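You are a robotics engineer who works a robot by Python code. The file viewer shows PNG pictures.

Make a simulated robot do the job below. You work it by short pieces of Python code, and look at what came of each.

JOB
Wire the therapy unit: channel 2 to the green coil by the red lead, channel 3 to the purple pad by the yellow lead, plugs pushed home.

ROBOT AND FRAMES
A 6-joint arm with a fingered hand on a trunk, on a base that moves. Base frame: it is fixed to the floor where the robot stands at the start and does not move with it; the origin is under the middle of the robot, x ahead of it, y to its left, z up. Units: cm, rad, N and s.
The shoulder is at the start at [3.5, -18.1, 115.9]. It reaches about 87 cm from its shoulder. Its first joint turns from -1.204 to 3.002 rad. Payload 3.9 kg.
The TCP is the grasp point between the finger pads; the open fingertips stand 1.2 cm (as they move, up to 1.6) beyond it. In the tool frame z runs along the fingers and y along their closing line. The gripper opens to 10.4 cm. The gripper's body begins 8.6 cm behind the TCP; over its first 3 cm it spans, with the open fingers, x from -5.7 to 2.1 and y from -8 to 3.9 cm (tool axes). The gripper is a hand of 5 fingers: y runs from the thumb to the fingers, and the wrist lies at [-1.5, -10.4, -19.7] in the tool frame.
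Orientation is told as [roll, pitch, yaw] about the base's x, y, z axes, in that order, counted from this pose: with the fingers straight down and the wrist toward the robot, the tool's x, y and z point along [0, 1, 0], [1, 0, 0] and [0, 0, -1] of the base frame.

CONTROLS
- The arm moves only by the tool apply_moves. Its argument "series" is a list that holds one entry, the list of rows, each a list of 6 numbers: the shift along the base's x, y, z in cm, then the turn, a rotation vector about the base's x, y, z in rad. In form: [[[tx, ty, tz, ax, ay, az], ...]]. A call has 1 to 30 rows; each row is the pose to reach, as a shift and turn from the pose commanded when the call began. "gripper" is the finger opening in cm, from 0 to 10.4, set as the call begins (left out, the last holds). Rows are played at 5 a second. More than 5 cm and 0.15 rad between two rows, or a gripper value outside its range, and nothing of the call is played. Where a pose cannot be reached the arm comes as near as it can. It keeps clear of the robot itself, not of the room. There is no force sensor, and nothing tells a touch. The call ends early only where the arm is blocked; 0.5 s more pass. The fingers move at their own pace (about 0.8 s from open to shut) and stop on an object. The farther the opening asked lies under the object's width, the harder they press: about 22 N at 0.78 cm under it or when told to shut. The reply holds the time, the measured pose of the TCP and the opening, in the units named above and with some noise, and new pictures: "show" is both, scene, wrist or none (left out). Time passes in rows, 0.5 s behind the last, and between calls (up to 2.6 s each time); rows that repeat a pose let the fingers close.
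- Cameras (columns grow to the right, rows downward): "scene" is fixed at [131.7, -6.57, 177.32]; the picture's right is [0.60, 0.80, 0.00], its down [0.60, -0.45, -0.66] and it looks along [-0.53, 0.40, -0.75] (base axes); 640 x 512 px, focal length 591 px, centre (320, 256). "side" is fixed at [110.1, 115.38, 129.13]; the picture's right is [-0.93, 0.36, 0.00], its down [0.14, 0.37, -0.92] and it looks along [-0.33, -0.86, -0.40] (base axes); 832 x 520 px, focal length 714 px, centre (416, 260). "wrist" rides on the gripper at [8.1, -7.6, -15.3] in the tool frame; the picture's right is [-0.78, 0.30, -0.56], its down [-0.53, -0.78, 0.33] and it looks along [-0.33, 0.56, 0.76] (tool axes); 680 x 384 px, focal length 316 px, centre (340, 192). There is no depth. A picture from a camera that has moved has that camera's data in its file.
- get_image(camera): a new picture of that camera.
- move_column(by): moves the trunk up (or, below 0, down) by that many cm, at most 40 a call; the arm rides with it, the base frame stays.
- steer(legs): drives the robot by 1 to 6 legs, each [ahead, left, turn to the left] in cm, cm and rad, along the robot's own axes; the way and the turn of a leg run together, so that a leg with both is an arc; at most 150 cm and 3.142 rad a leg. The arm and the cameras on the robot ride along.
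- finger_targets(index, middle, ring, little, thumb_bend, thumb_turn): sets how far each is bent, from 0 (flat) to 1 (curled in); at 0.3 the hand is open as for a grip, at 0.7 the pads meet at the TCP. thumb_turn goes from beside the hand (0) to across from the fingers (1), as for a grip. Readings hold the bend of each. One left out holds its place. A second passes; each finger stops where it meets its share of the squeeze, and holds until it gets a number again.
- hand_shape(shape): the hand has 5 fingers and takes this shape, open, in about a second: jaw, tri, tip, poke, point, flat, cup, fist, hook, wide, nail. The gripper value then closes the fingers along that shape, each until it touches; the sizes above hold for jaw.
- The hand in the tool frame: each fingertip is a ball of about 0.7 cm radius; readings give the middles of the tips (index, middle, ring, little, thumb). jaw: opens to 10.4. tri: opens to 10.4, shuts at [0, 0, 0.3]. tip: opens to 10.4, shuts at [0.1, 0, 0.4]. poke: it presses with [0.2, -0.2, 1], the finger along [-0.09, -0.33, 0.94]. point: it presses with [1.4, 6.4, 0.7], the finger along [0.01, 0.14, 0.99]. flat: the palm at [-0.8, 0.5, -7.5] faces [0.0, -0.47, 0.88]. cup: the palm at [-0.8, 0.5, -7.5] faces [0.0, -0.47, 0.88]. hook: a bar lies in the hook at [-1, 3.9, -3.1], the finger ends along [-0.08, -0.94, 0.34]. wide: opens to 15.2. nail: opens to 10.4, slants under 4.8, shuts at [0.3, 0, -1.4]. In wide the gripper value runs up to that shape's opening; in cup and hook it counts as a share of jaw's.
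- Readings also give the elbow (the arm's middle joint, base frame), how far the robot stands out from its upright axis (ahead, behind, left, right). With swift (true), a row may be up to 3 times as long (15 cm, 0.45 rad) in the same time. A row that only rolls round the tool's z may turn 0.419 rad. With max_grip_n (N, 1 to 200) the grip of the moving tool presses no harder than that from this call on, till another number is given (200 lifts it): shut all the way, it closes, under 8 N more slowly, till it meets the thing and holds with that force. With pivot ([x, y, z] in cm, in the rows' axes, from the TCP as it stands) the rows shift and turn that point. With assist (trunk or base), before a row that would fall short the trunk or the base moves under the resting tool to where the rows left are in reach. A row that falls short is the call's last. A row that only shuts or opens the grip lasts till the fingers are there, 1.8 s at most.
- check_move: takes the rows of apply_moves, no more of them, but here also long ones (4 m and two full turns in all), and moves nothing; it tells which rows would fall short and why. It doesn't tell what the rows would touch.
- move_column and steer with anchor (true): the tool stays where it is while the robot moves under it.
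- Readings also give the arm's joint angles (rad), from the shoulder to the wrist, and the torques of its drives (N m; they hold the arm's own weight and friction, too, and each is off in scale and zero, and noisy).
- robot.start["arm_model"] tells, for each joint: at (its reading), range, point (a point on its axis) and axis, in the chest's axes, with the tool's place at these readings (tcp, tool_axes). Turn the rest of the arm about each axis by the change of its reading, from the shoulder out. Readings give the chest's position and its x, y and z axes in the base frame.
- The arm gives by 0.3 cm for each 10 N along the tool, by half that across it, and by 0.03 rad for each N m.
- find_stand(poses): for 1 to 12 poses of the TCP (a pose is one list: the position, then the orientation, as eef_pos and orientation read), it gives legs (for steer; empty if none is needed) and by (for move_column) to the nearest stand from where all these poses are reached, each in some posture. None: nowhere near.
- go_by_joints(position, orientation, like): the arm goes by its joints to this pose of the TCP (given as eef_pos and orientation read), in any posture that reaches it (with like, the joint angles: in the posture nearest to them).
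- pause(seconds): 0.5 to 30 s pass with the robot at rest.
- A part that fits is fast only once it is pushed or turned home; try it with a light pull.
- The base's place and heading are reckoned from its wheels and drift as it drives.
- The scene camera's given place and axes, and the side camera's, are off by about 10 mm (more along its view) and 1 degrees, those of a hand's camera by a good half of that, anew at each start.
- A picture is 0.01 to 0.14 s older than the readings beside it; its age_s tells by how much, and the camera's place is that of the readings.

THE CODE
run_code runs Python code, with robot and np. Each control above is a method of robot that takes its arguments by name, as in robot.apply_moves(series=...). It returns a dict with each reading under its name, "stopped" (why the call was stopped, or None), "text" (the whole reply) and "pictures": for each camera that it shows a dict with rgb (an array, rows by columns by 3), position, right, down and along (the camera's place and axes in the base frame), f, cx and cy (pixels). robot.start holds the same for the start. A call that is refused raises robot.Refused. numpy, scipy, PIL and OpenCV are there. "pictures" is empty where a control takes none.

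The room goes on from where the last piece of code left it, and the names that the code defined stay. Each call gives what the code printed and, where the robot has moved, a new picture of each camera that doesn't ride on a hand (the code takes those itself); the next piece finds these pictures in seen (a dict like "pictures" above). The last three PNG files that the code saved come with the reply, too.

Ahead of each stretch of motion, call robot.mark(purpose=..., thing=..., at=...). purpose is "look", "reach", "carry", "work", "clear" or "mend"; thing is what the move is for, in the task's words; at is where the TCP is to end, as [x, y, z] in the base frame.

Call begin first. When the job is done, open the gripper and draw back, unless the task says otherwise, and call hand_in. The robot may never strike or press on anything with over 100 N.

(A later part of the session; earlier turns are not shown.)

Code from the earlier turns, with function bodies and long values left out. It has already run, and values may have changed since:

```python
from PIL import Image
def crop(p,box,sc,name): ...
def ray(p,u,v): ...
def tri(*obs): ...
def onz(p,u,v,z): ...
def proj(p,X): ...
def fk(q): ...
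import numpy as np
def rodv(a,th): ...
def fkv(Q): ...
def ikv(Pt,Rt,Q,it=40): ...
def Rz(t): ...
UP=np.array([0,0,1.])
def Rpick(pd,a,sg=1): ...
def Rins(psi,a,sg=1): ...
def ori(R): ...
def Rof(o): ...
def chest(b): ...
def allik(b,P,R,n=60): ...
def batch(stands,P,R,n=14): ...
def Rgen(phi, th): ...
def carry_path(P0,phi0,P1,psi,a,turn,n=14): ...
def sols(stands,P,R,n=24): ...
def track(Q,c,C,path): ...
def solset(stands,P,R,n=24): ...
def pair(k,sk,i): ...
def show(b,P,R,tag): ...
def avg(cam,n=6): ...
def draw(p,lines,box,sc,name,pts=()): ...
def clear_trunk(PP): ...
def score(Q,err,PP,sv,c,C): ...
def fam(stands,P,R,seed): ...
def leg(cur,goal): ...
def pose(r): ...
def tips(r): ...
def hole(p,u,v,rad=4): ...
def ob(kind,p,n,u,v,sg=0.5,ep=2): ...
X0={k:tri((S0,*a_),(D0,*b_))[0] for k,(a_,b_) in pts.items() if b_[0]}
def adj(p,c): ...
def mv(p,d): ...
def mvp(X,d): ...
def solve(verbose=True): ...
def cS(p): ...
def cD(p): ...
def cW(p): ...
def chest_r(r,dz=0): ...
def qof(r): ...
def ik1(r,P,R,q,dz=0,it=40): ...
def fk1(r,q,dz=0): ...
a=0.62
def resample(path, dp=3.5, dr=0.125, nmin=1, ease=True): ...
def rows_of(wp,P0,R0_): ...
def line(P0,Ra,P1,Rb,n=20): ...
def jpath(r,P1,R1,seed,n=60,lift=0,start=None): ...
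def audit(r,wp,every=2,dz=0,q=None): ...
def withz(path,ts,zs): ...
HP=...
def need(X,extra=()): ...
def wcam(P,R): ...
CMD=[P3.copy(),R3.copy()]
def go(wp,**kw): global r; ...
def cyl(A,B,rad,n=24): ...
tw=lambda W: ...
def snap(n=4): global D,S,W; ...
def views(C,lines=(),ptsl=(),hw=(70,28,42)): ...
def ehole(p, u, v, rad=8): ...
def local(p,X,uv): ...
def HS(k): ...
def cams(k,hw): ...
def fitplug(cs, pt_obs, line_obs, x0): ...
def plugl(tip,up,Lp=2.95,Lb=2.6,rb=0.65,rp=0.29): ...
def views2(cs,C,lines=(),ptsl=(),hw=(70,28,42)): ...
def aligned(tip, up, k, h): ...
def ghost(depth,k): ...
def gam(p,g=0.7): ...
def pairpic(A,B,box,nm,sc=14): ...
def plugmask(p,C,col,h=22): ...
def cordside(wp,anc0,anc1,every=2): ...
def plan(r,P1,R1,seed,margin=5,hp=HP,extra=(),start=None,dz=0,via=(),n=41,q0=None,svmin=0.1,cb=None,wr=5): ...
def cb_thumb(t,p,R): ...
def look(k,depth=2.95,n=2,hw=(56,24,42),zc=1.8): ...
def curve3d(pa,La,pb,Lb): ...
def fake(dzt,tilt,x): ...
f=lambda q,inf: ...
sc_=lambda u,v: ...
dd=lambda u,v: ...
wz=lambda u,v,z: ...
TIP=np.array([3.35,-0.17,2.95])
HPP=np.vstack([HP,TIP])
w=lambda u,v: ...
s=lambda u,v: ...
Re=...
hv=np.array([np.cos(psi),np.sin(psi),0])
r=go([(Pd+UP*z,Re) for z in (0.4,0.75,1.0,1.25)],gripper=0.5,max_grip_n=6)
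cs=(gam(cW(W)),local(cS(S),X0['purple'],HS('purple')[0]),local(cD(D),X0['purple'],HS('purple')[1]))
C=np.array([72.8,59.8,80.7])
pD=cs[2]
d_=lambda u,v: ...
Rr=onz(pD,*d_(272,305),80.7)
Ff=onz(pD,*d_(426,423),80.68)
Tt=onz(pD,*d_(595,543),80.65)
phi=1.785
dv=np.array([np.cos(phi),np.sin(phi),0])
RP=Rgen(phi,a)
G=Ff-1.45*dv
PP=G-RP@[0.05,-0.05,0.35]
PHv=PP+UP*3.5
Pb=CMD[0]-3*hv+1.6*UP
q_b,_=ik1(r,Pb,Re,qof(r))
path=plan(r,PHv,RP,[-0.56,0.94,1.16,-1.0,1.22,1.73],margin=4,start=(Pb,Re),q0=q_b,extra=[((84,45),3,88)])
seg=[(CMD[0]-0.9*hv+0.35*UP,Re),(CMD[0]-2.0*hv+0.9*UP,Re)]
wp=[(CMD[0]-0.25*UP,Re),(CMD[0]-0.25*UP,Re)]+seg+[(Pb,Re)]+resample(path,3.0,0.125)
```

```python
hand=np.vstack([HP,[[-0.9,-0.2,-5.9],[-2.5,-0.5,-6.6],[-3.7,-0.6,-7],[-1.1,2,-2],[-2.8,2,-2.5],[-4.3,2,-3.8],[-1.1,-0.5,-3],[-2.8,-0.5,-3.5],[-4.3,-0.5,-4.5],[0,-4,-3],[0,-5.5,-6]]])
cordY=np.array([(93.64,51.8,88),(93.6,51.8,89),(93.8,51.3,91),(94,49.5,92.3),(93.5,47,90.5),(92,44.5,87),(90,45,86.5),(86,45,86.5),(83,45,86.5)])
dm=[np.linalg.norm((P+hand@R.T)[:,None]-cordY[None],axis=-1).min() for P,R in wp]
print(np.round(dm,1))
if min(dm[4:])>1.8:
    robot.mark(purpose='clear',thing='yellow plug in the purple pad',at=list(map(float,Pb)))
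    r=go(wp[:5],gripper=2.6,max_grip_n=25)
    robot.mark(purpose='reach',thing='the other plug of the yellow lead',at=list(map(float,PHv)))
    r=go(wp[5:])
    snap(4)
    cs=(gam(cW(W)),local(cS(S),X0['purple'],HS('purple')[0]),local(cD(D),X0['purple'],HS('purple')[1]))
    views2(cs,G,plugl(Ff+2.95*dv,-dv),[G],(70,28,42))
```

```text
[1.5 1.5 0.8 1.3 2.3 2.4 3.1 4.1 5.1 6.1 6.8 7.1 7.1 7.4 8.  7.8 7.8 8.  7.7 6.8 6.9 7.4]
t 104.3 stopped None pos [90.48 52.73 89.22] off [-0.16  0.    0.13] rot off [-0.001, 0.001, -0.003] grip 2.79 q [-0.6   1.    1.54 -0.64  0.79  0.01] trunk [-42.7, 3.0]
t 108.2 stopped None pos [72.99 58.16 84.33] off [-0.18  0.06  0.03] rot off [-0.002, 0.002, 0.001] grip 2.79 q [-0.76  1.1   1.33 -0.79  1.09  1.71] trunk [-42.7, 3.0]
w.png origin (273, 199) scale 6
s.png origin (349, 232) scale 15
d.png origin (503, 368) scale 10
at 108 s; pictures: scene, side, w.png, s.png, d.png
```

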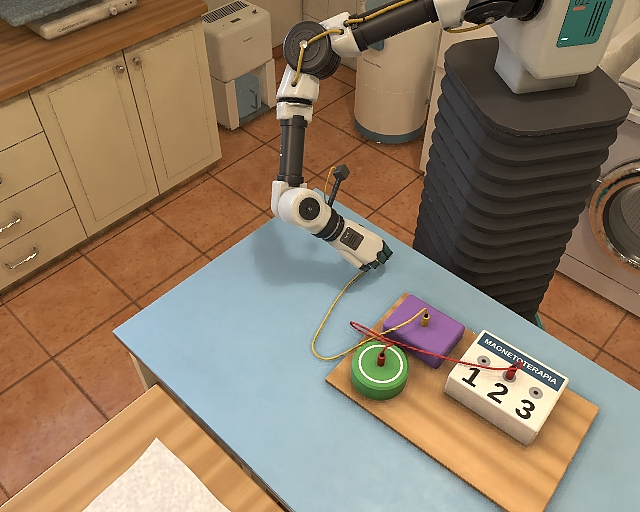

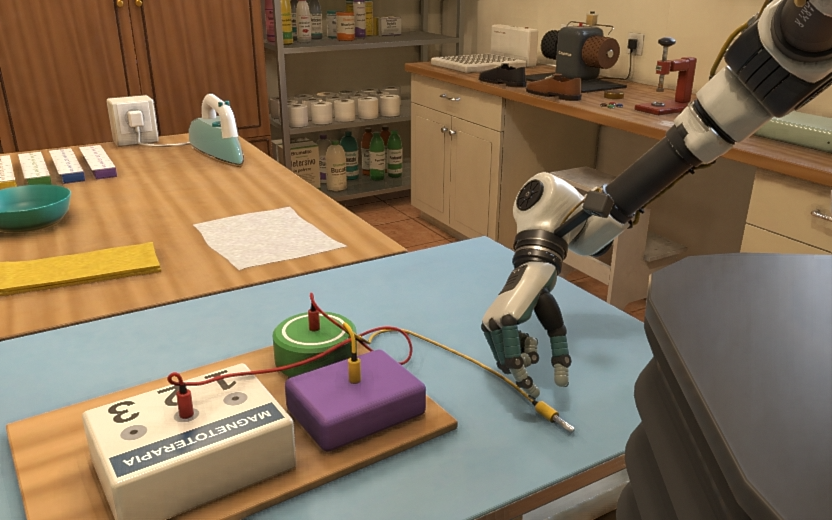

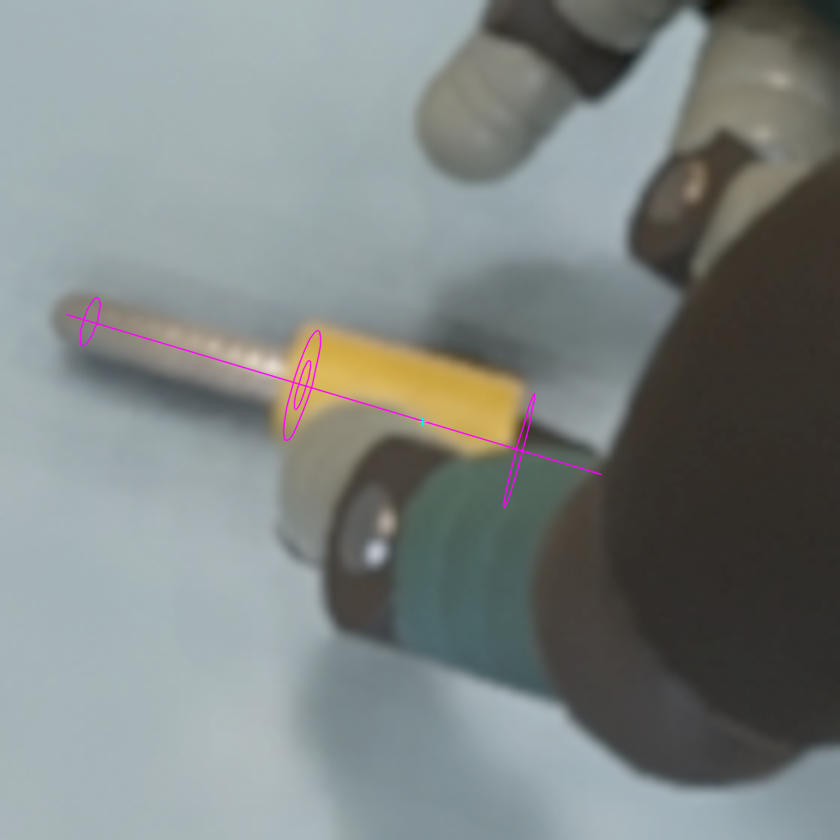

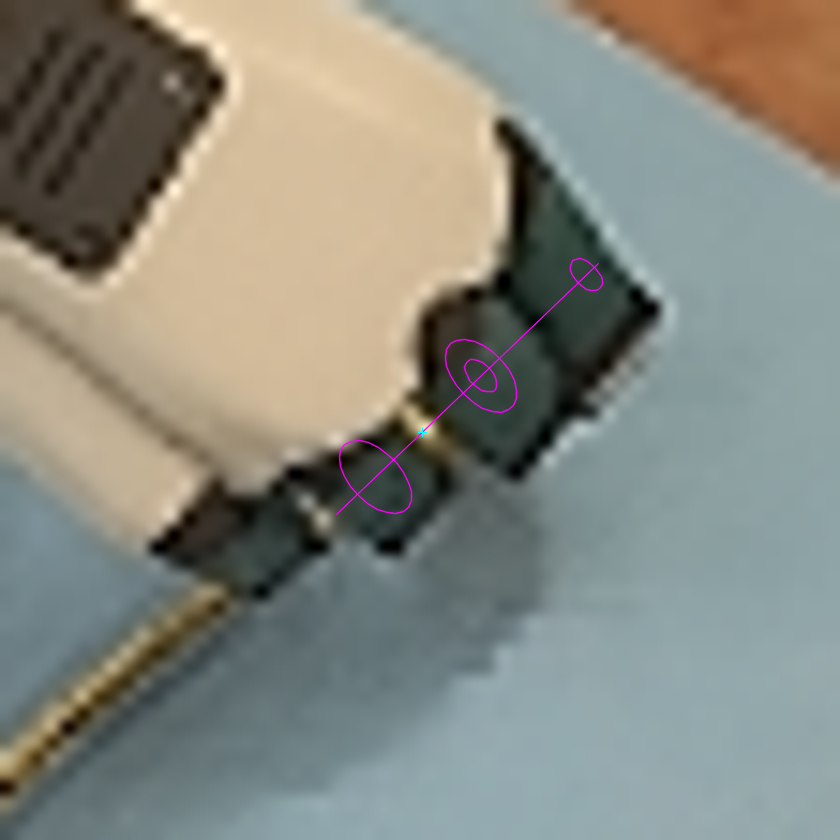

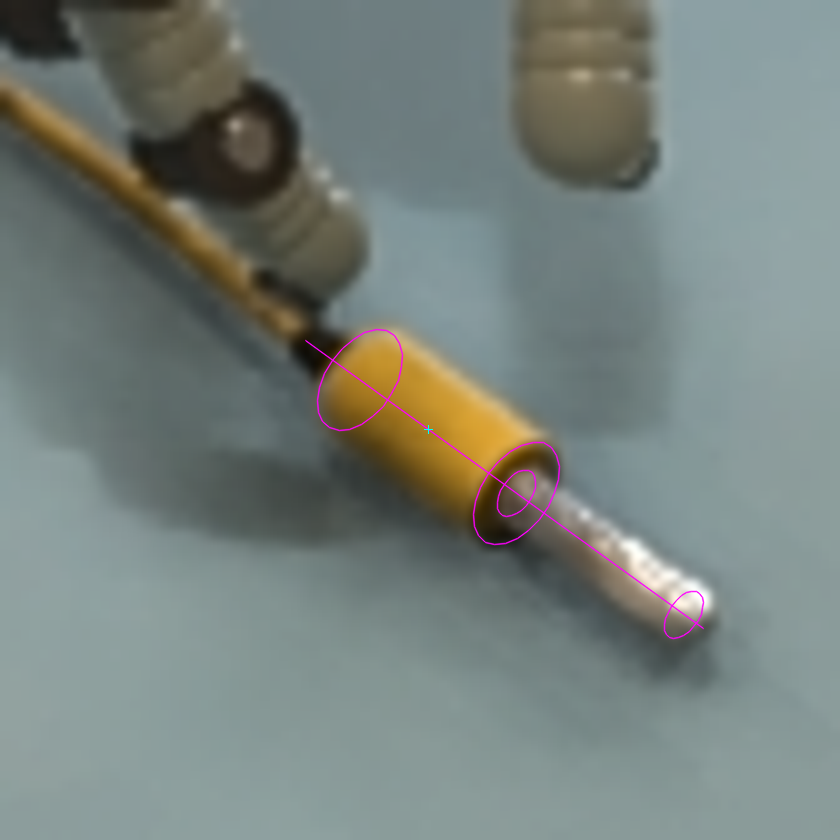

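```python
PP2=PP+0.08*dv+np.array([0.1,-0.03,0])
robot.mark(purpose='reach',thing='the other plug of the yellow lead',at=list(map(float,PP2)))
r=go([(PP2+UP*z,RP) for z in (2.4,1.3,0.6,0.2,0.0)])
r=go([(PP2,RP)],gripper=0,max_grip_n=25)
print(r['fingertips'])
snap(3)
cs=(gam(cW(W)),local(cS(S),X0['purple'],HS('purple')[0]),local(cD(D),X0['purple'],HS('purple')[1]))
views2(cs,G,[],[G],(70,28,42))
```

```text
t 109.5 stopped None pos [73.3  58.14 81.09] off [ 0.05 -0.01  0.29] rot off [0.0, -0.001, 0.004] grip 2.8 q [-0.58  0.95  1.18 -0.98  1.21  1.73] trunk [-42.7, 3.0]
t 110.4 stopped None pos [73.34 58.12 80.99] off [ 0.09 -0.03  0.19] rot off [-0.002, -0.0, 0.005] grip 1.74 q [-0.58  0.95  1.17 -0.99  1.21  1.73] trunk [-42.7, 3.0]
[[0.16, 0.93, 0.23], [-0.87, -0.4, -5.35], [-2.46, -0.72, -6.09], [-3.6, -0.84, -6.61], [0.28, -1.22, 0.06]]
w.png origin (270, 179) scale 6
s.png origin (349, 232) scale 15
d.png origin (503, 368) scale 10
at 110 s; pictures: scene, side, w.png, s.png, d.png
```

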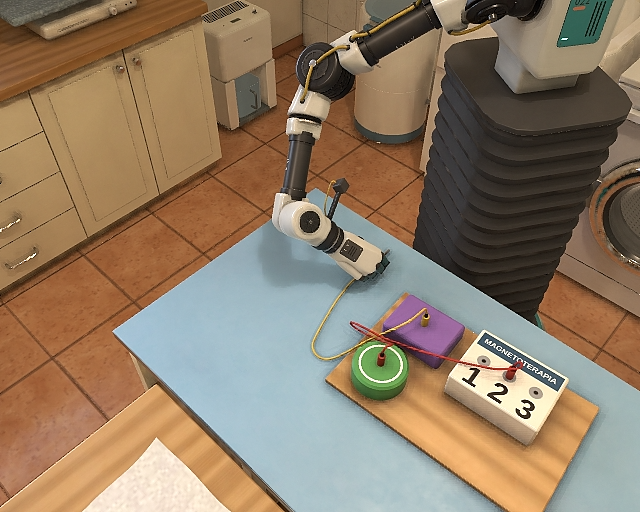

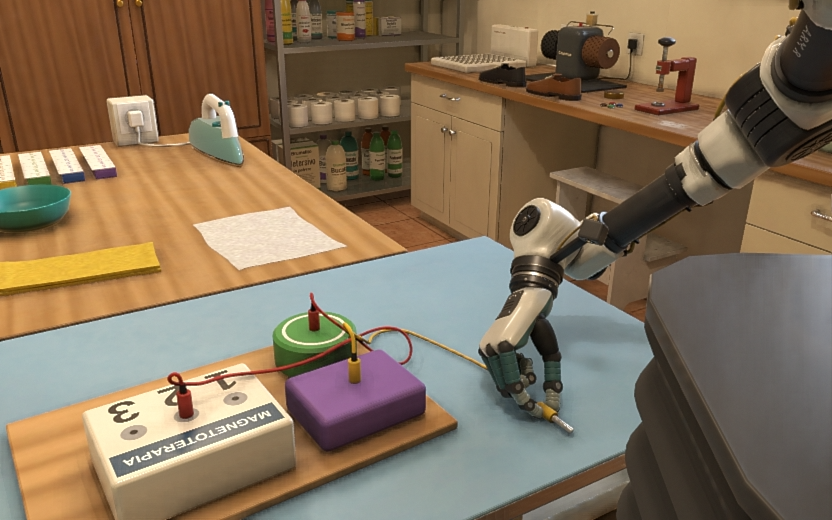

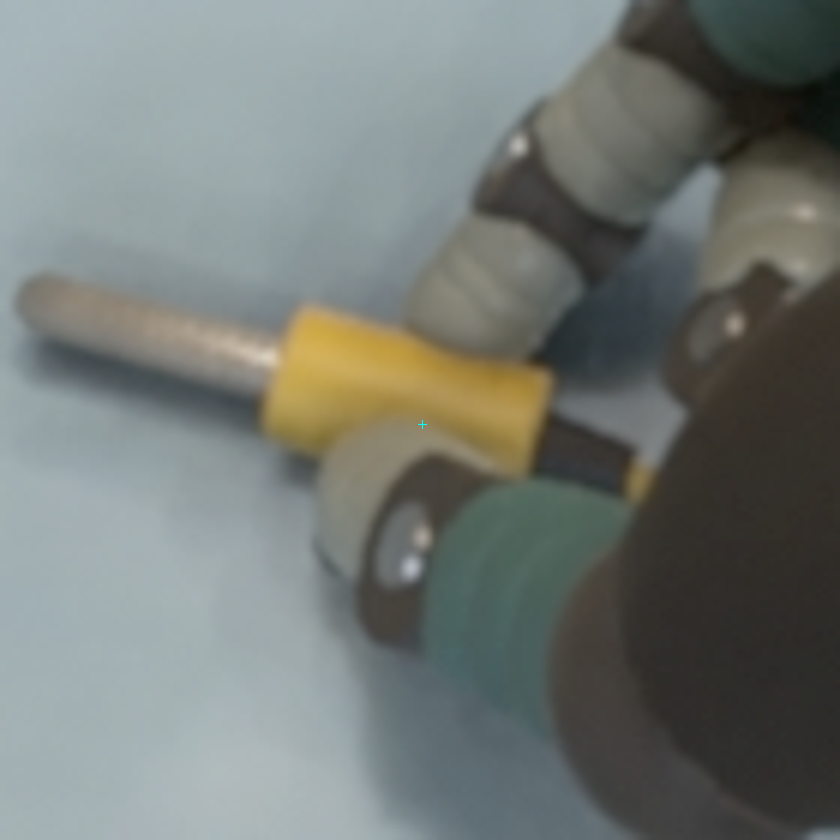

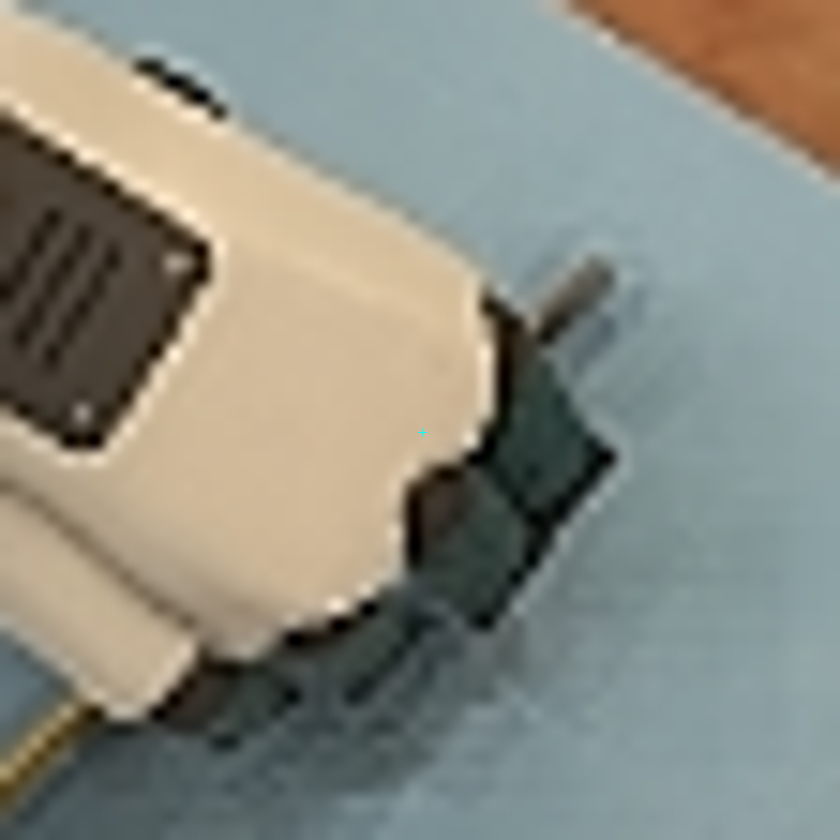

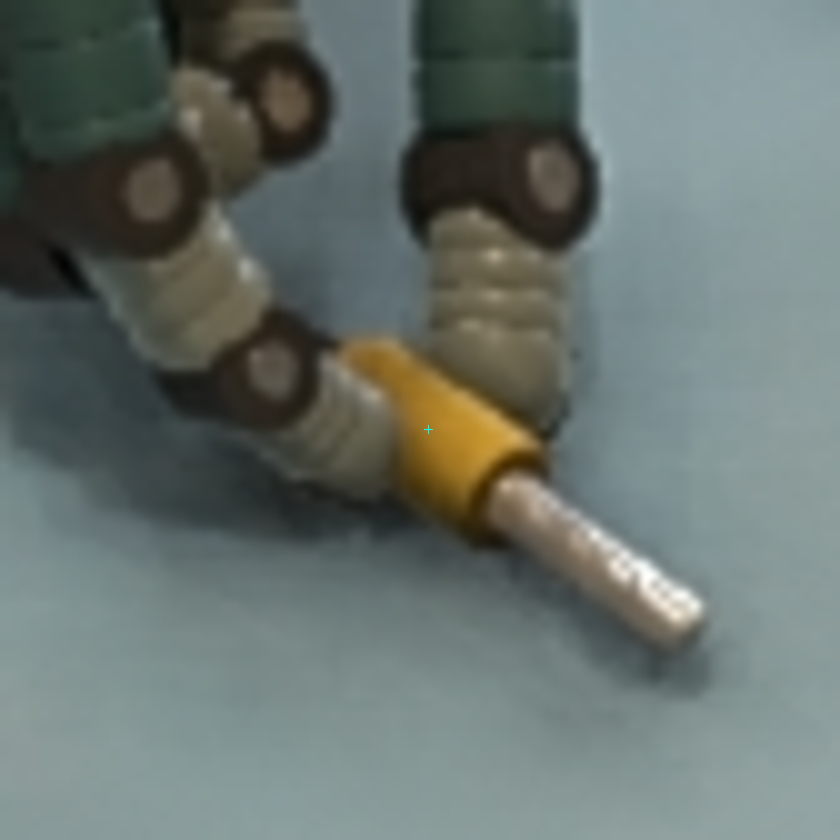

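```python
Pm,Rm=tw(W);pw=cW(W)
def intool(p,P,R):
    q=dict(p);q['position']=R.T@(p['position']-P)
    for n_ in('right','down','along'): q[n_]=R.T@p[n_]
    return q
wt=intool(pw,Pm,Rm);st=intool(cs[1],np.array([93.52,51.8,87.27]),Re);dt=intool(cs[2],Pm,Rm)
IP,e=tri((wt,340,270),(st,412,311),(dt,553,386.5));print(IP,e)
MCP,e=tri((wt,385,288),(st,400.5,297),(dt,551,359));print(MCP,e)
TB,e=tri((wt,455,250),(st,397.5,276));print(TB,e)
thumb=[(np.array([0,-1.2,0.3]),0.75),(IP,0.95),(MCP,1.3),(TB,1.8)]
def thumbclr(P,R,opn=0):
    o=[]
    for (A,ra),(B,rb) in zip(thumb[:-1],thumb[1:]):
        for t in np.linspace(0,1,8):
            X=A+(B-A)*t;X=X+np.array([0,-opn*np.clip(1+X[2]/9,0,1),0]);X=P+R@X;rr=ra+(rb-ra)*t
            dxy=np.linalg.norm(X[:2]-X0['c2'][:2]);top=X0['c2'][2]+2.6
            body=np.hypot(max(dxy-0.65,0),max(X[2]-top,0))-rr;cord=np.hypot(max(dxy-0.3,0),max(X[2]-top-3.2,0))-rr
            o.append((body,cord))
    return np.min(o,0)
for ps in(-0.7,-0.8,-0.9,-1.0,-1.1):
    RI=Rins(ps,a);hv_=np.array([np.cos(ps),np.sin(ps),0]);Ph=X0['c3']+1.5*UP-RI@TIP;Pi=X0['c3']+1.5*UP-0.05*hv_
    print(ps,thumbclr(Pi,RI),thumbclr(Pi,RI,0.7),thumbclr(Pi-2.5*hv_+1.5*UP,RI,0.7))
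    for P_ in(Ph,Pi-0.8*UP): f(*ik1(r,P_,RI,[0.12,0.27,1.52,-2.64,0.56,1.72])) if f.__code__.co_argcount==2 else print(ik1(r,P_,RI,[0.12,0.27,1.52,-2.64,0.56,1.72]))
```

```text
[ 0.77 -1.94 -1.83] [0.28, 0.15, 0.15]
[ 0.41 -3.23 -4.97] [0.04, 0.19, 0.18]
[ 1.01 -2.54 -8.94] [0.18, 0.18]
-0.7 [-0.24 -0.17] [-0.62 -0.48] [0.46 0.68]
     [ 0.14  0.41  1.48 -2.03  0.73  1.15] {'err': 0.0, 'lim': 0.81, 'sv': 0.26, 'trunk': 5.5, 'elb': [69.21, 68.37, 102.85]}
     [ 0.15  0.34  1.29 -1.9   0.65  0.9 ] {'err': 0.0, 'lim': 0.74, 'sv': 0.23, 'trunk': 4.0, 'elb': [70.22, 70.17, 102.07]}
-0.8 [0.11 0.3 ] [-0.31 -0.04] [0.8  1.08]
     [ 0.13  0.39  1.53 -2.2   0.69  1.34] {'err': 0.0, 'lim': 0.66, 'sv': 0.25, 'trunk': 5.1, 'elb': [69.1, 69.03, 102.52]}
     [ 0.13  0.32  1.34 -2.05  0.58  1.07] {'err': 0.0, 'lim': 0.72, 'sv': 0.2, 'trunk': 3.6, 'elb': [69.95, 70.86, 101.77]}
-0.9 [0.47 0.75] [0.07 0.39] [1.14 1.45]
     [ 0.12  0.36  1.58 -2.39  0.67  1.54] {'err': 0.0, 'lim': 0.48, 'sv': 0.25, 'trunk': 4.6, 'elb': [69.23, 69.75, 102.2]}
     [ 0.12  0.31  1.39 -2.24  0.53  1.29] {'err': 0.0, 'lim': 0.62, 'sv': 0.19, 'trunk': 3.3, 'elb': [69.88, 71.46, 101.53]}
-1.0 [0.84 1.17] [0.45 0.8 ] [1.45 1.78]
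     [ 0.12  0.33  1.63 -2.59  0.68  1.73] {'err': 0.0, 'lim': 0.27, 'sv': 0.28, 'trunk': 3.9, 'elb': [69.63, 70.64, 101.84]}
     [ 0.11  0.29  1.45 -2.48  0.52  1.54] {'err': 0.0, 'lim': 0.39, 'sv': 0.2, 'trunk': 2.8, 'elb': [70.02, 72.06, 101.31]}
-1.1 [1.23 1.56] [0.82 1.17] [1.76 2.1 ]
     [ 0.13  0.29  1.68 -2.79  0.71  1.91] {'err': 0.0, 'lim': 0.08, 'sv': 0.32, 'trunk': 2.9, 'elb': [70.29, 71.77, 101.44]}
     [ 0.11  0.26  1.5  -2.73  0.54  1.8 ] {'err': 0.0, 'lim': 0.14, 'sv': 0.23, 'trunk': 2.2, 'elb': [70.42, 72.85, 101.07]}
at 110 s; pictures: none, as the robot has not moved
```

```python
psi=-1.0;RI=Rins(psi,a);PH=X0['c3']+1.5*UP-RI@np.array([3.4,-0.12,3.0])
lift=[(PP2+UP*z,RP) for z in (0.7,1.8,3.4)]
ext=[((93.7,50.5),2.0,92.5),((111.3,54.6),1.0,92.5),((84,45),3,88.5),((104,52),3,89)]
q_l,_=ik1(r,*lift[-1],qof(r))
PHa=PH+2.5*UP
path=plan(r,PHa,RI,[0.12,0.33,1.63,-2.59,0.68,1.73],margin=4,hp=HPP,extra=ext,start=lift[-1],q0=q_l,via=[(0.5,np.array([96,54,102.]),0.5)])
path+=line(PHa,RI,PH,RI,4)[1:]
wp=lift+resample(path,3.0,0.12)
audit(r,wp);cordside(wp,(76,42,80),(92,46,86))
print(len(wp),robot.check_move(series=[rows_of(wp[:30],*CMD)])['text'][-300:])
```

```text
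goal [ 0.14  0.36  1.7  -2.61  0.76  1.8 ] {'err': 0.0, 'lim': 0.25, 'sv': 0.31, 'trunk': 4.5, 'elb': [69.73, 69.71, 102.24]}
min clearance [ 2.5   5.12  4.79  5.4   7.48  6.96 11.26 10.01  5.04  4.57  2.9 ]
0 [73.25 58.15 81.5 ] q [-0.58  0.95  1.17 -0.98  1.21  1.73] dq 0.01 err 0.00 sv 0.23 trunk 18.0 elbz 115 camz 99
2 [73.25 58.15 84.2 ] q [-0.71  1.07  1.29 -0.83  1.13  1.73] dq 0.09 err 0.00 sv 0.18 trunk 20.5 elbz 118 camz 101
4 [76.07 57.72 86.31] q [-0.65  1.11  1.34 -0.88  1.15  1.75] dq 0.04 err 0.00 sv 0.16 trunk 21.1 elbz 119 camz 103
6 [80.68 57.06 89.94] q [-0.54  1.17  1.44 -0.97  1.16  1.8 ] dq 0.06 err 0.00 sv 0.14 trunk 21.9 elbz 120 camz 107
8 [85.36 56.29 93.47] q [-0.41  1.2   1.52 -1.08  1.16  1.86] dq 0.07 err 0.00 sv 0.13 trunk 22.1 elbz 120 camz 110
10 [90.08 55.35 96.89] q [-0.26  1.2   1.59 -1.19  1.15  1.92] dq 0.07 err 0.00 sv 0.14 trunk 21.9 elbz 120 camz 113
12 [95.06 54.51 99.96] q [-0.11  1.15  1.65 -1.35  1.11  1.96] dq 0.09 err 0.00 sv 0.16 trunk 21.1 elbz 119 camz 114
14 [100.48  54.46 101.39] q [ 0.01  1.03  1.72 -1.58  1.05  1.97] dq 0.12 err 0.00 sv 0.22 trunk 18.8 elbz 116 camz 113
16 [106.28  55.21 101.38] q [ 0.09  0.85  1.76 -1.85  0.98  1.95] dq 0.14 err 0.00 sv 0.30 trunk 15.1 elbz 111 camz 110
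18 [112.02  55.94 100.44] q [ 0.14  0.62  1.77 -2.18  0.89  1.91] dq 0.17 err 0.00 sv 0.31 trunk 10.3 elbz 106 camz 106
20 [115.8   56.11  96.63] q [ 0.14  0.39  1.72 -2.55  0.78  1.82] dq 0.18 err 0.00 sv 0.31 trunk 5.3 elbz 103 camz 99
22 [116.19  56.21  93.23] q [ 0.12  0.33  1.64 -2.59  0.68  1.74] dq 0.03 err 0.00 sv 0.28 trunk 3.9 elbz 102 camz 96
0 [73.25 58.15 81.5 ] pin [-0.21  0.98 -0.  ] cord past pin (deg) -149 side y -0.04
2 [73.25 58.15 84.2 ] pin [-0.21  0.98 -0.  ] cord past pin (deg) -142 side y -0.04
4 [76.07 57.72 86.31] pin [-0.3   0.95 -0.05] cord past pin (deg) -133 side y -0.22
6 [80.68 57.06 89.94] pin [-0.42  0.89 -0.15] cord past pin (deg) -116 side y -0.39
8 [85.36 56.29 93.47] pin [-0.48  0.83 -0.28] cord past pin (deg) -97 side y -0.48
10 [90.08 55.35 96.89] pin [-0.49  0.76 -0.43] cord past pin (deg) -77 side y -0.51
12 [95.06 54.51 99.96] pin [-0.44  0.67 -0.61] cord past pin (deg) -57 side y -0.52
14 [100.48  54.46 101.39] pin [-0.33  0.54 -0.77] cord past pin (deg) -38 side y -0.57
16 [106.28  55.21 101.38] pin [-0.19  0.41 -0.89] cord past pin (deg) -20 side y -0.64
18 [112.02  55.94 100.44] pin [-0.04  0.25 -0.97] cord past pin (deg) -4 side y -0.71
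20 [115.8   56.11  96.63] pin [ 0.01  0.04 -1.  ] cord past pin (deg) 9 side y -0.73
22 [116.19  56.21  93.23] pin [ 0.  0. -1.] cord past pin (deg) 12 side y -0.77
23 every row is in reach
fingertips at the last pose, as now bent (base frame): [[117.0, 56.7, 93.0], [113.7, 59.3, 97.0], [113.7, 58.8, 98.8], [113.7, 58.6, 100.0], [115.1, 55.7, 93.0]]
at 110 s; pictures: scene, side
```

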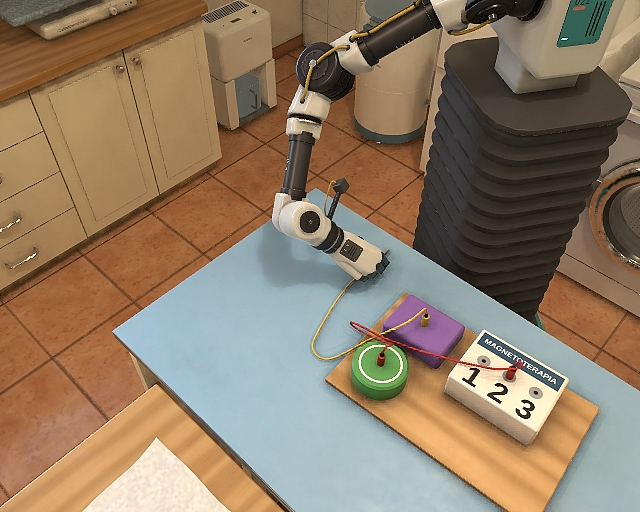

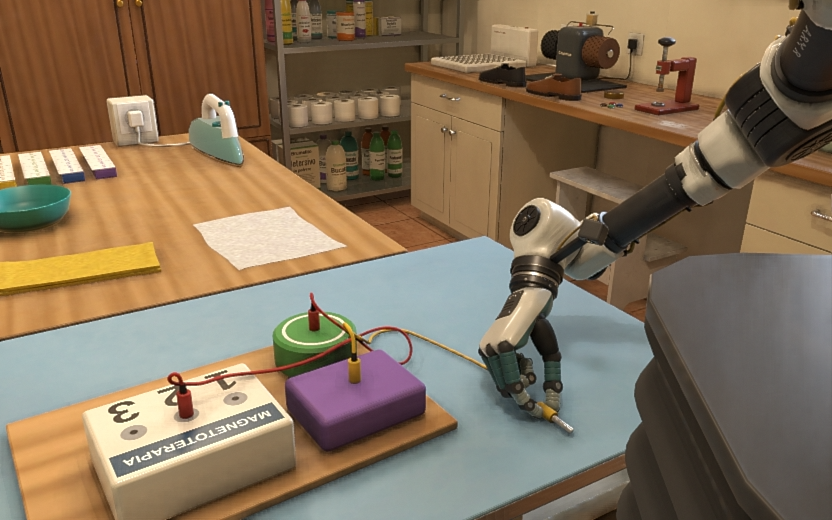

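```python
robot.mark(purpose='carry',thing='yellow lead plug to channel 3',at=list(map(float,PH)))
r=go(wp[:3])
print(r['fingertips'])
W=avg('wrist',2)
draw(gam(cW(W)),[],(250,170,410,310),5,'w.png')
```

```text
t 111.5 stopped None pos [73.19 58.1  84.11] off [-0.06 -0.05 -0.09] rot off [-0.006, 0.001, 0.006] grip 1.38 q [-0.74  1.09  1.32 -0.81  1.1   1.72] trunk [-42.7, 3.0]
[[0.15, 1.14, 0.31], [-0.77, -0.28, -5.93], [-2.51, -0.38, -6.67], [-3.72, -0.51, -7.14], [0.18, -1.13, 0.21]]
at 111 s; pictures: scene, side, w.png
```

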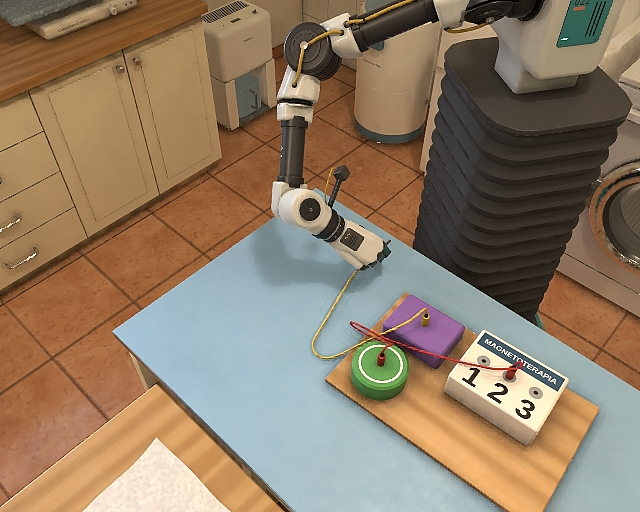

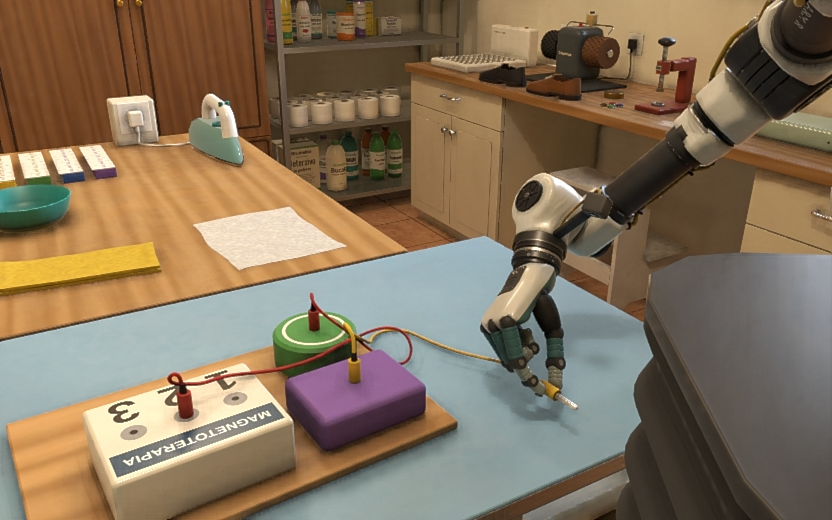

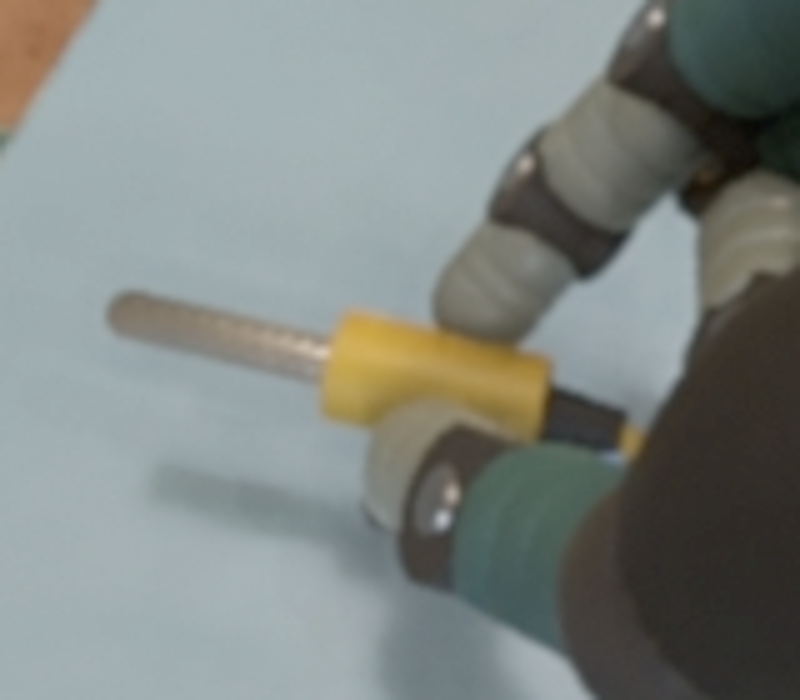

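```python
r=go(wp[3:16])
snap(2)
draw(cS(S),[],(290,200,560,430),4,'s.png');draw(cD(D),[],(130,220,480,460),3,'d.png')
Image.fromarray(gam(W)['rgb']).resize((1360,768),Image.BICUBIC).save('w.png')
```

```text
t 114.6 stopped None pos [103.24  54.86 101.74] off [-0.12  0.08  0.26] rot off [0.001, -0.001, -0.004] grip 1.21 q [ 0.05  0.96  1.77 -1.72  1.01  2.  ] trunk [-42.7, 3.0]
at 115 s; pictures: scene, side, s.png, d.png, w.png
```

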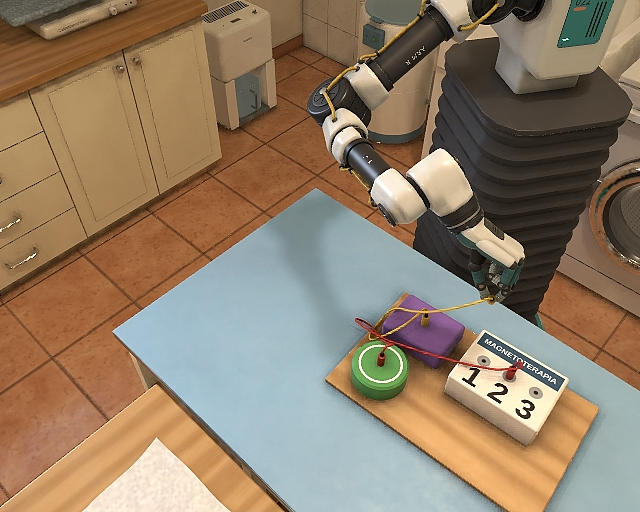

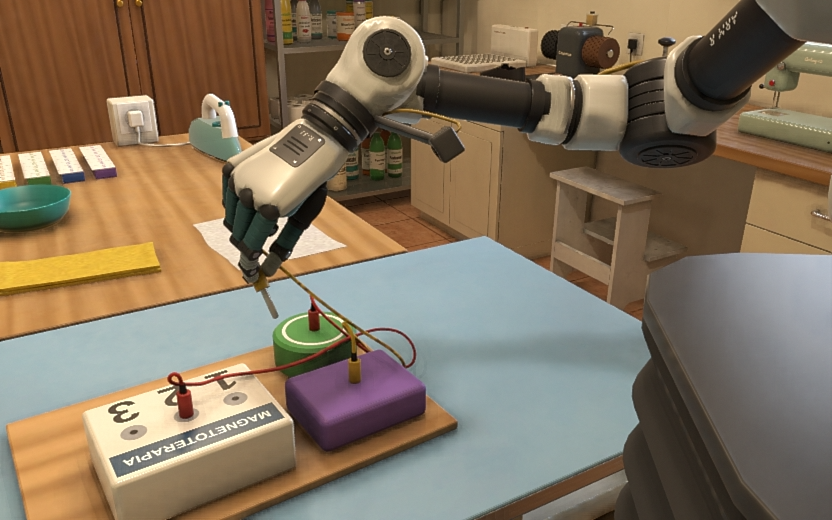

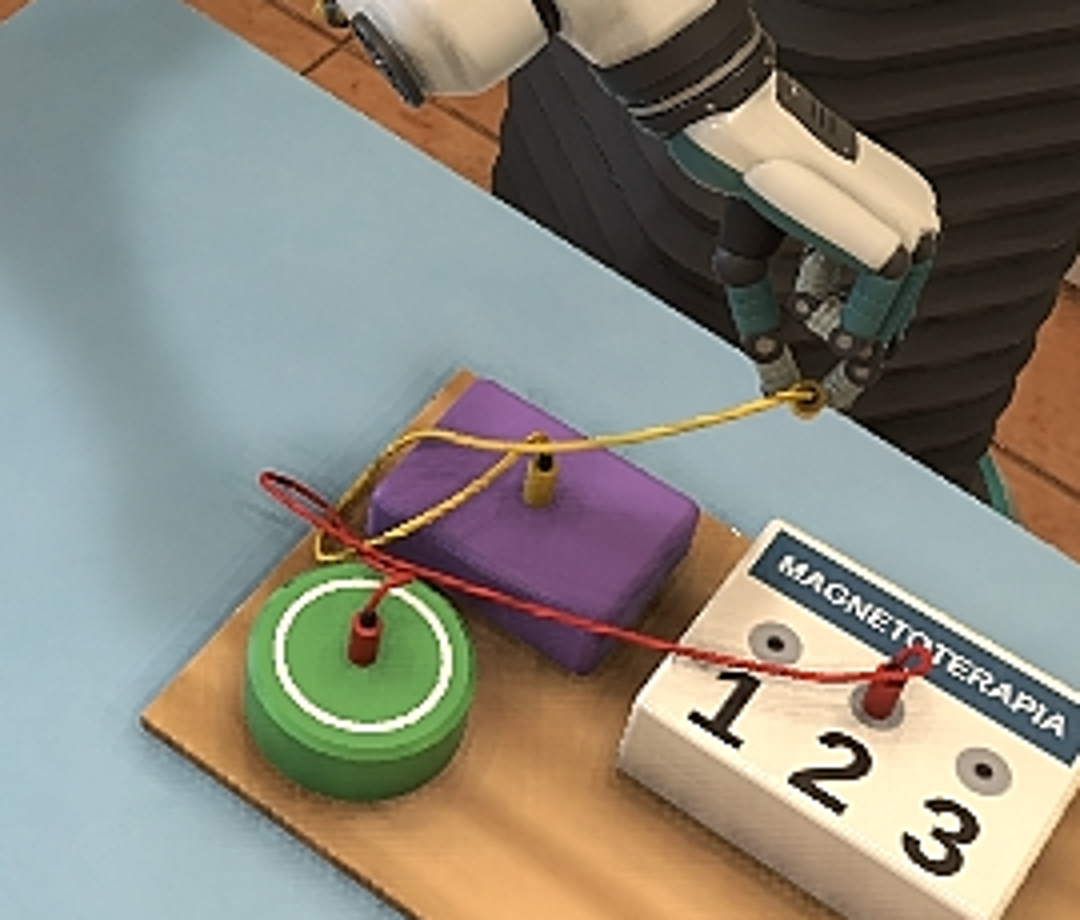

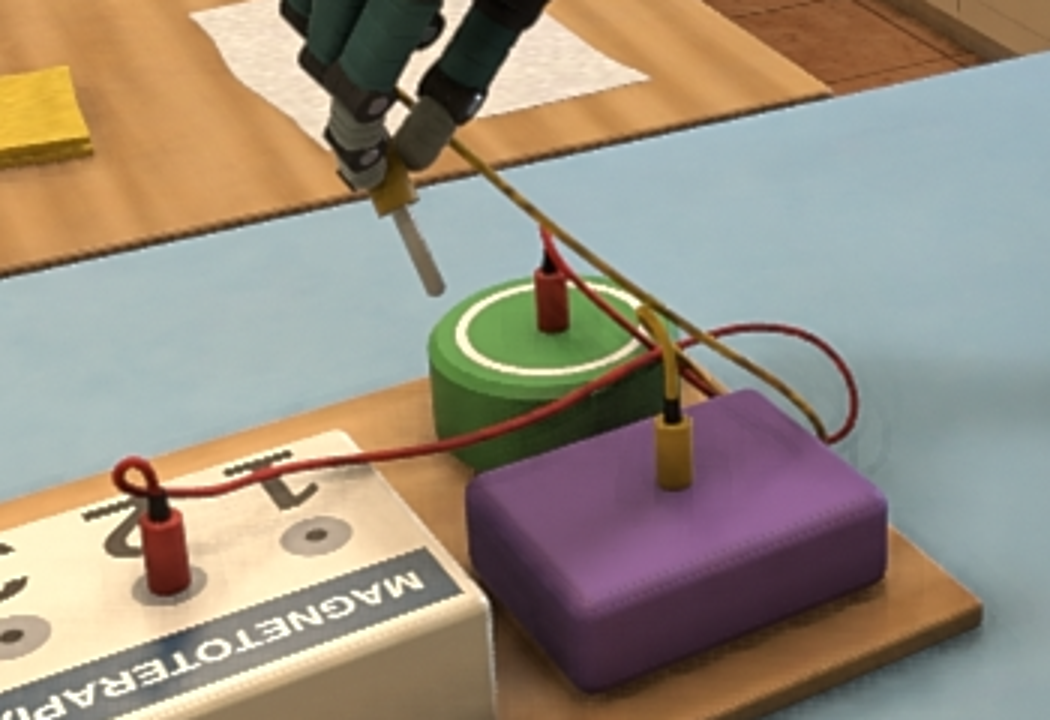

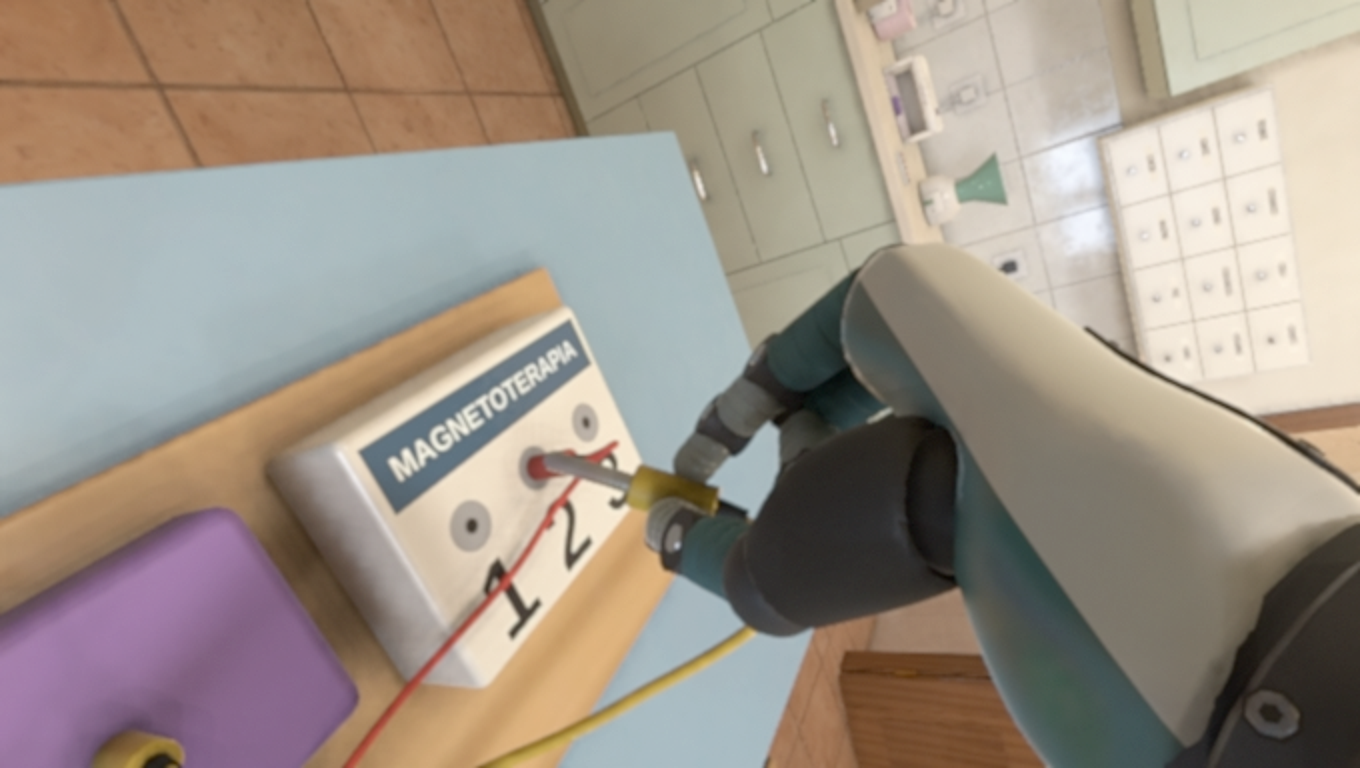

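```python
r=go(wp[16:])
k='c3'
snap(4)
hwv=proj(gam(cW(W)),X0[k]);print(hwv)
cs=cams(k,hwv)
views2(cs,X0[k]+[0,0,3.2],[],[X0[k]],(70,32,52))
```

```text
t 117.2 stopped None pos [116.04  56.06  93.34] off [-0.15 -0.15  0.11] rot off [-0.005, -0.001, 0.001] grip 0.0 q [ 0.12  0.34  1.66 -2.6   0.69  1.75] trunk [-42.7, 3.0]
[254.01 224.55]
w.png origin (231, 168) scale 6
s.png origin (509, 351) scale 13
d.png origin (76, 351) scale 8
at 117 s; pictures: scene, side, w.png, s.png, d.png
```

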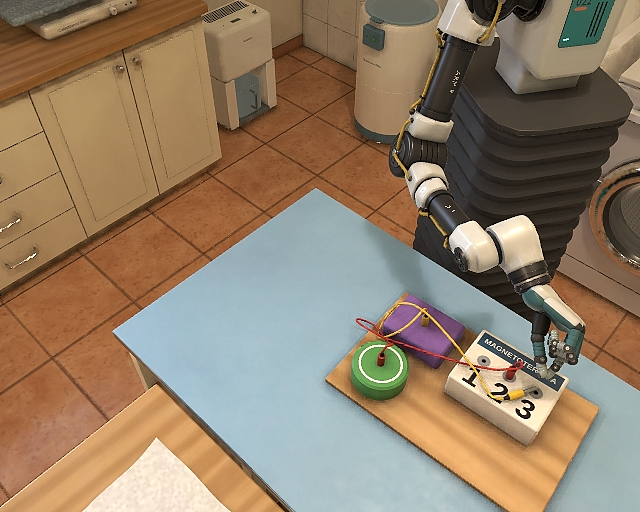

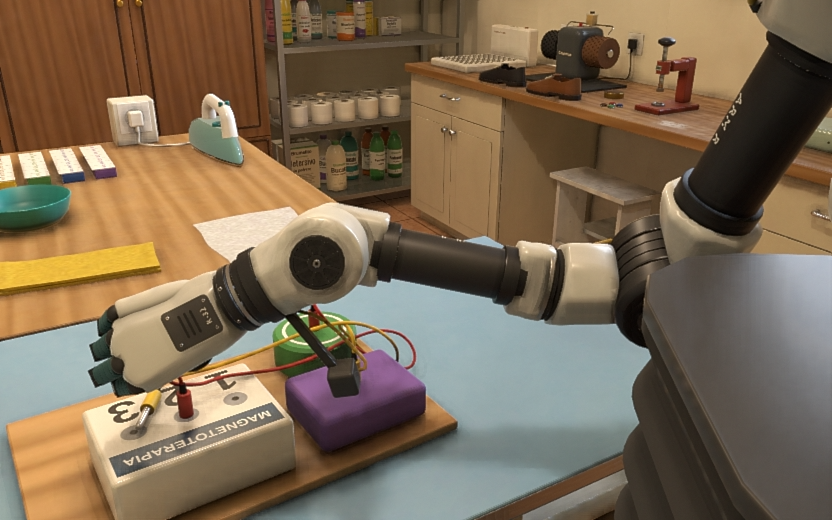

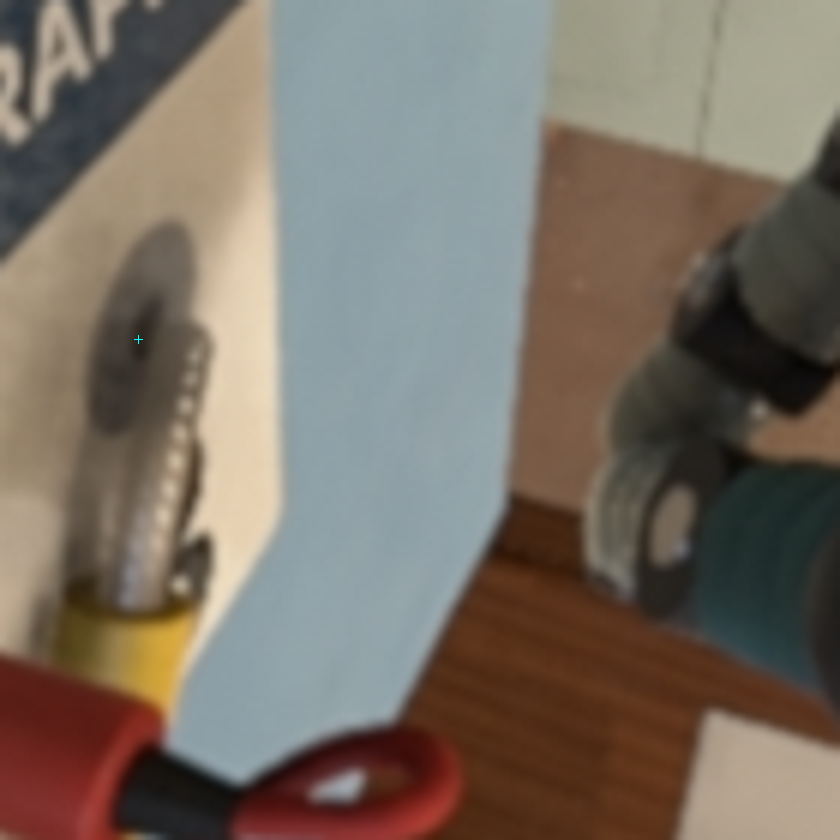

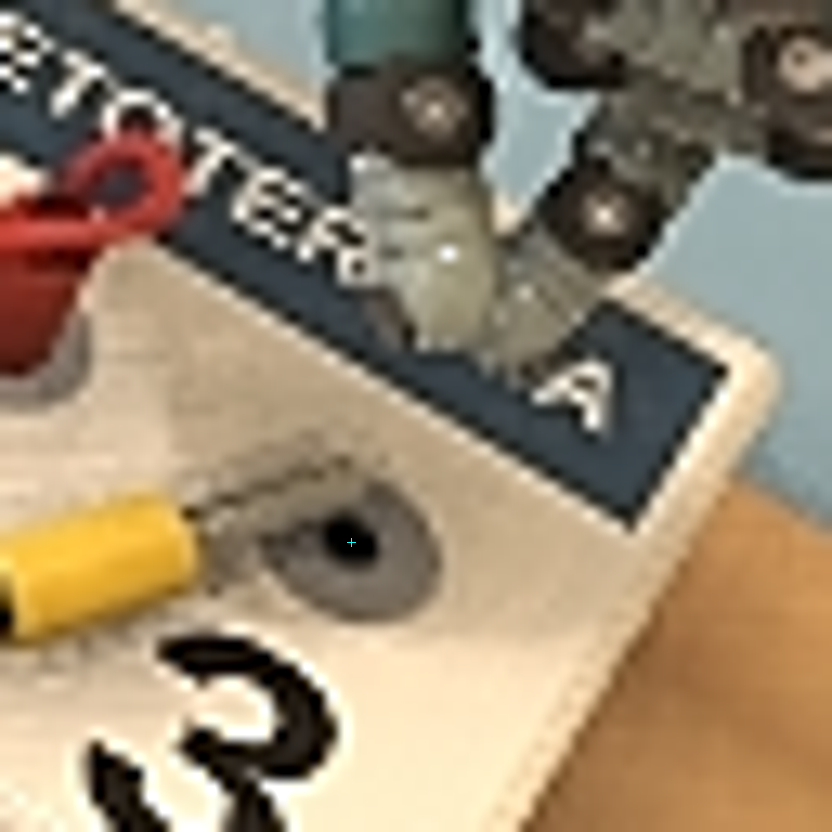

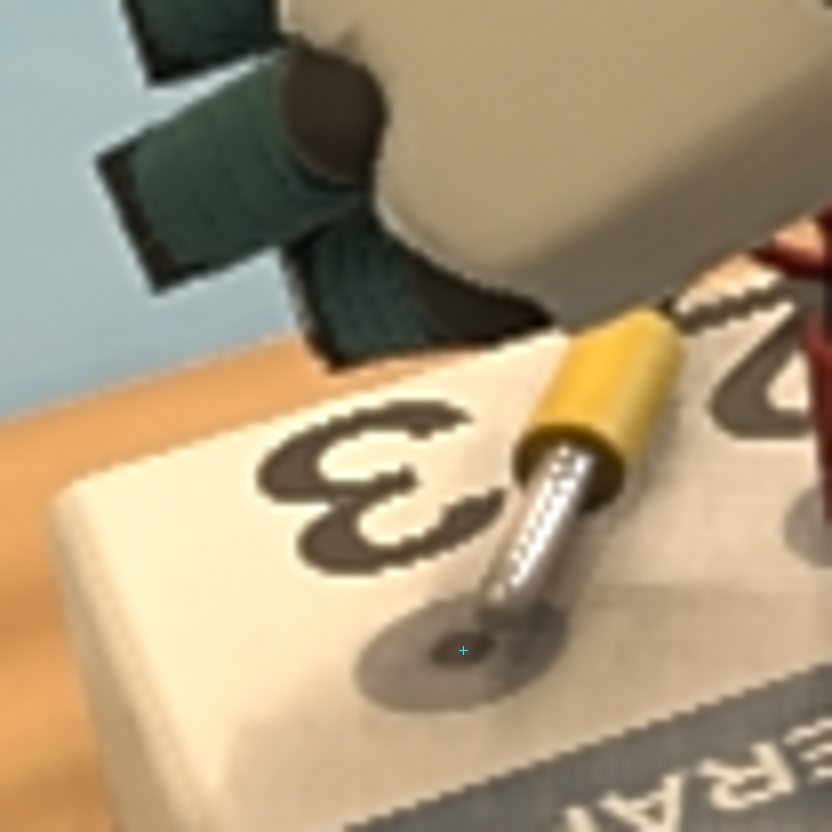

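```python
snap(4)
draw(cS(S),[],(340,270,600,450),5,'s.png');draw(cD(D),[],(70,280,450,470),4,'d.png')
Image.fromarray(gam(W)['rgb']).resize((1360,768),Image.BICUBIC).save('w.png')
print(r['text'])
```

```text
t: 117.2
eef_pos: [116.04, 56.06, 93.34]
orientation: [-0.955, 0.002, 0.572]
grip_width: 0.0
shape: tip
bend: [0.7, 0.94, 0.96, 0.98, 0.7, 1.0]
fingertips: [[0.21, 0.43, 0.4], [-1.02, -0.44, -4.9], [-2.54, -0.63, -5.71], [-3.64, -0.82, -6.46], [-0.14, -0.4, 0.32]]
joint angles: [0.115, 0.339, 0.0, 1.66, -2.602, 0.689, 1.752]
joint torques: [9.73, 5.18, -0.89, 8.16, 1.03, -0.8, 0.06]
elbow: [69.45, 70.67, 101.64]
joints allow a turn about the tool's z of: [0.349, -1.047]
trunk travel left (down, up): [-42.7, 3.0]
robot x, y, heading: [74.9, 99.68, -0.427]
stands out: [57.6, 32.0, 29.2, 35.4]
chest position: [72.08, 101.04, 132.34]
chest axes: [[0.9099, -0.4148, -0.0036], [0.4148, 0.9099, 0.0027], [0.0021, -0.0039, 1.0]]
at 117 s; pictures: s.png, d.png, w.png
```

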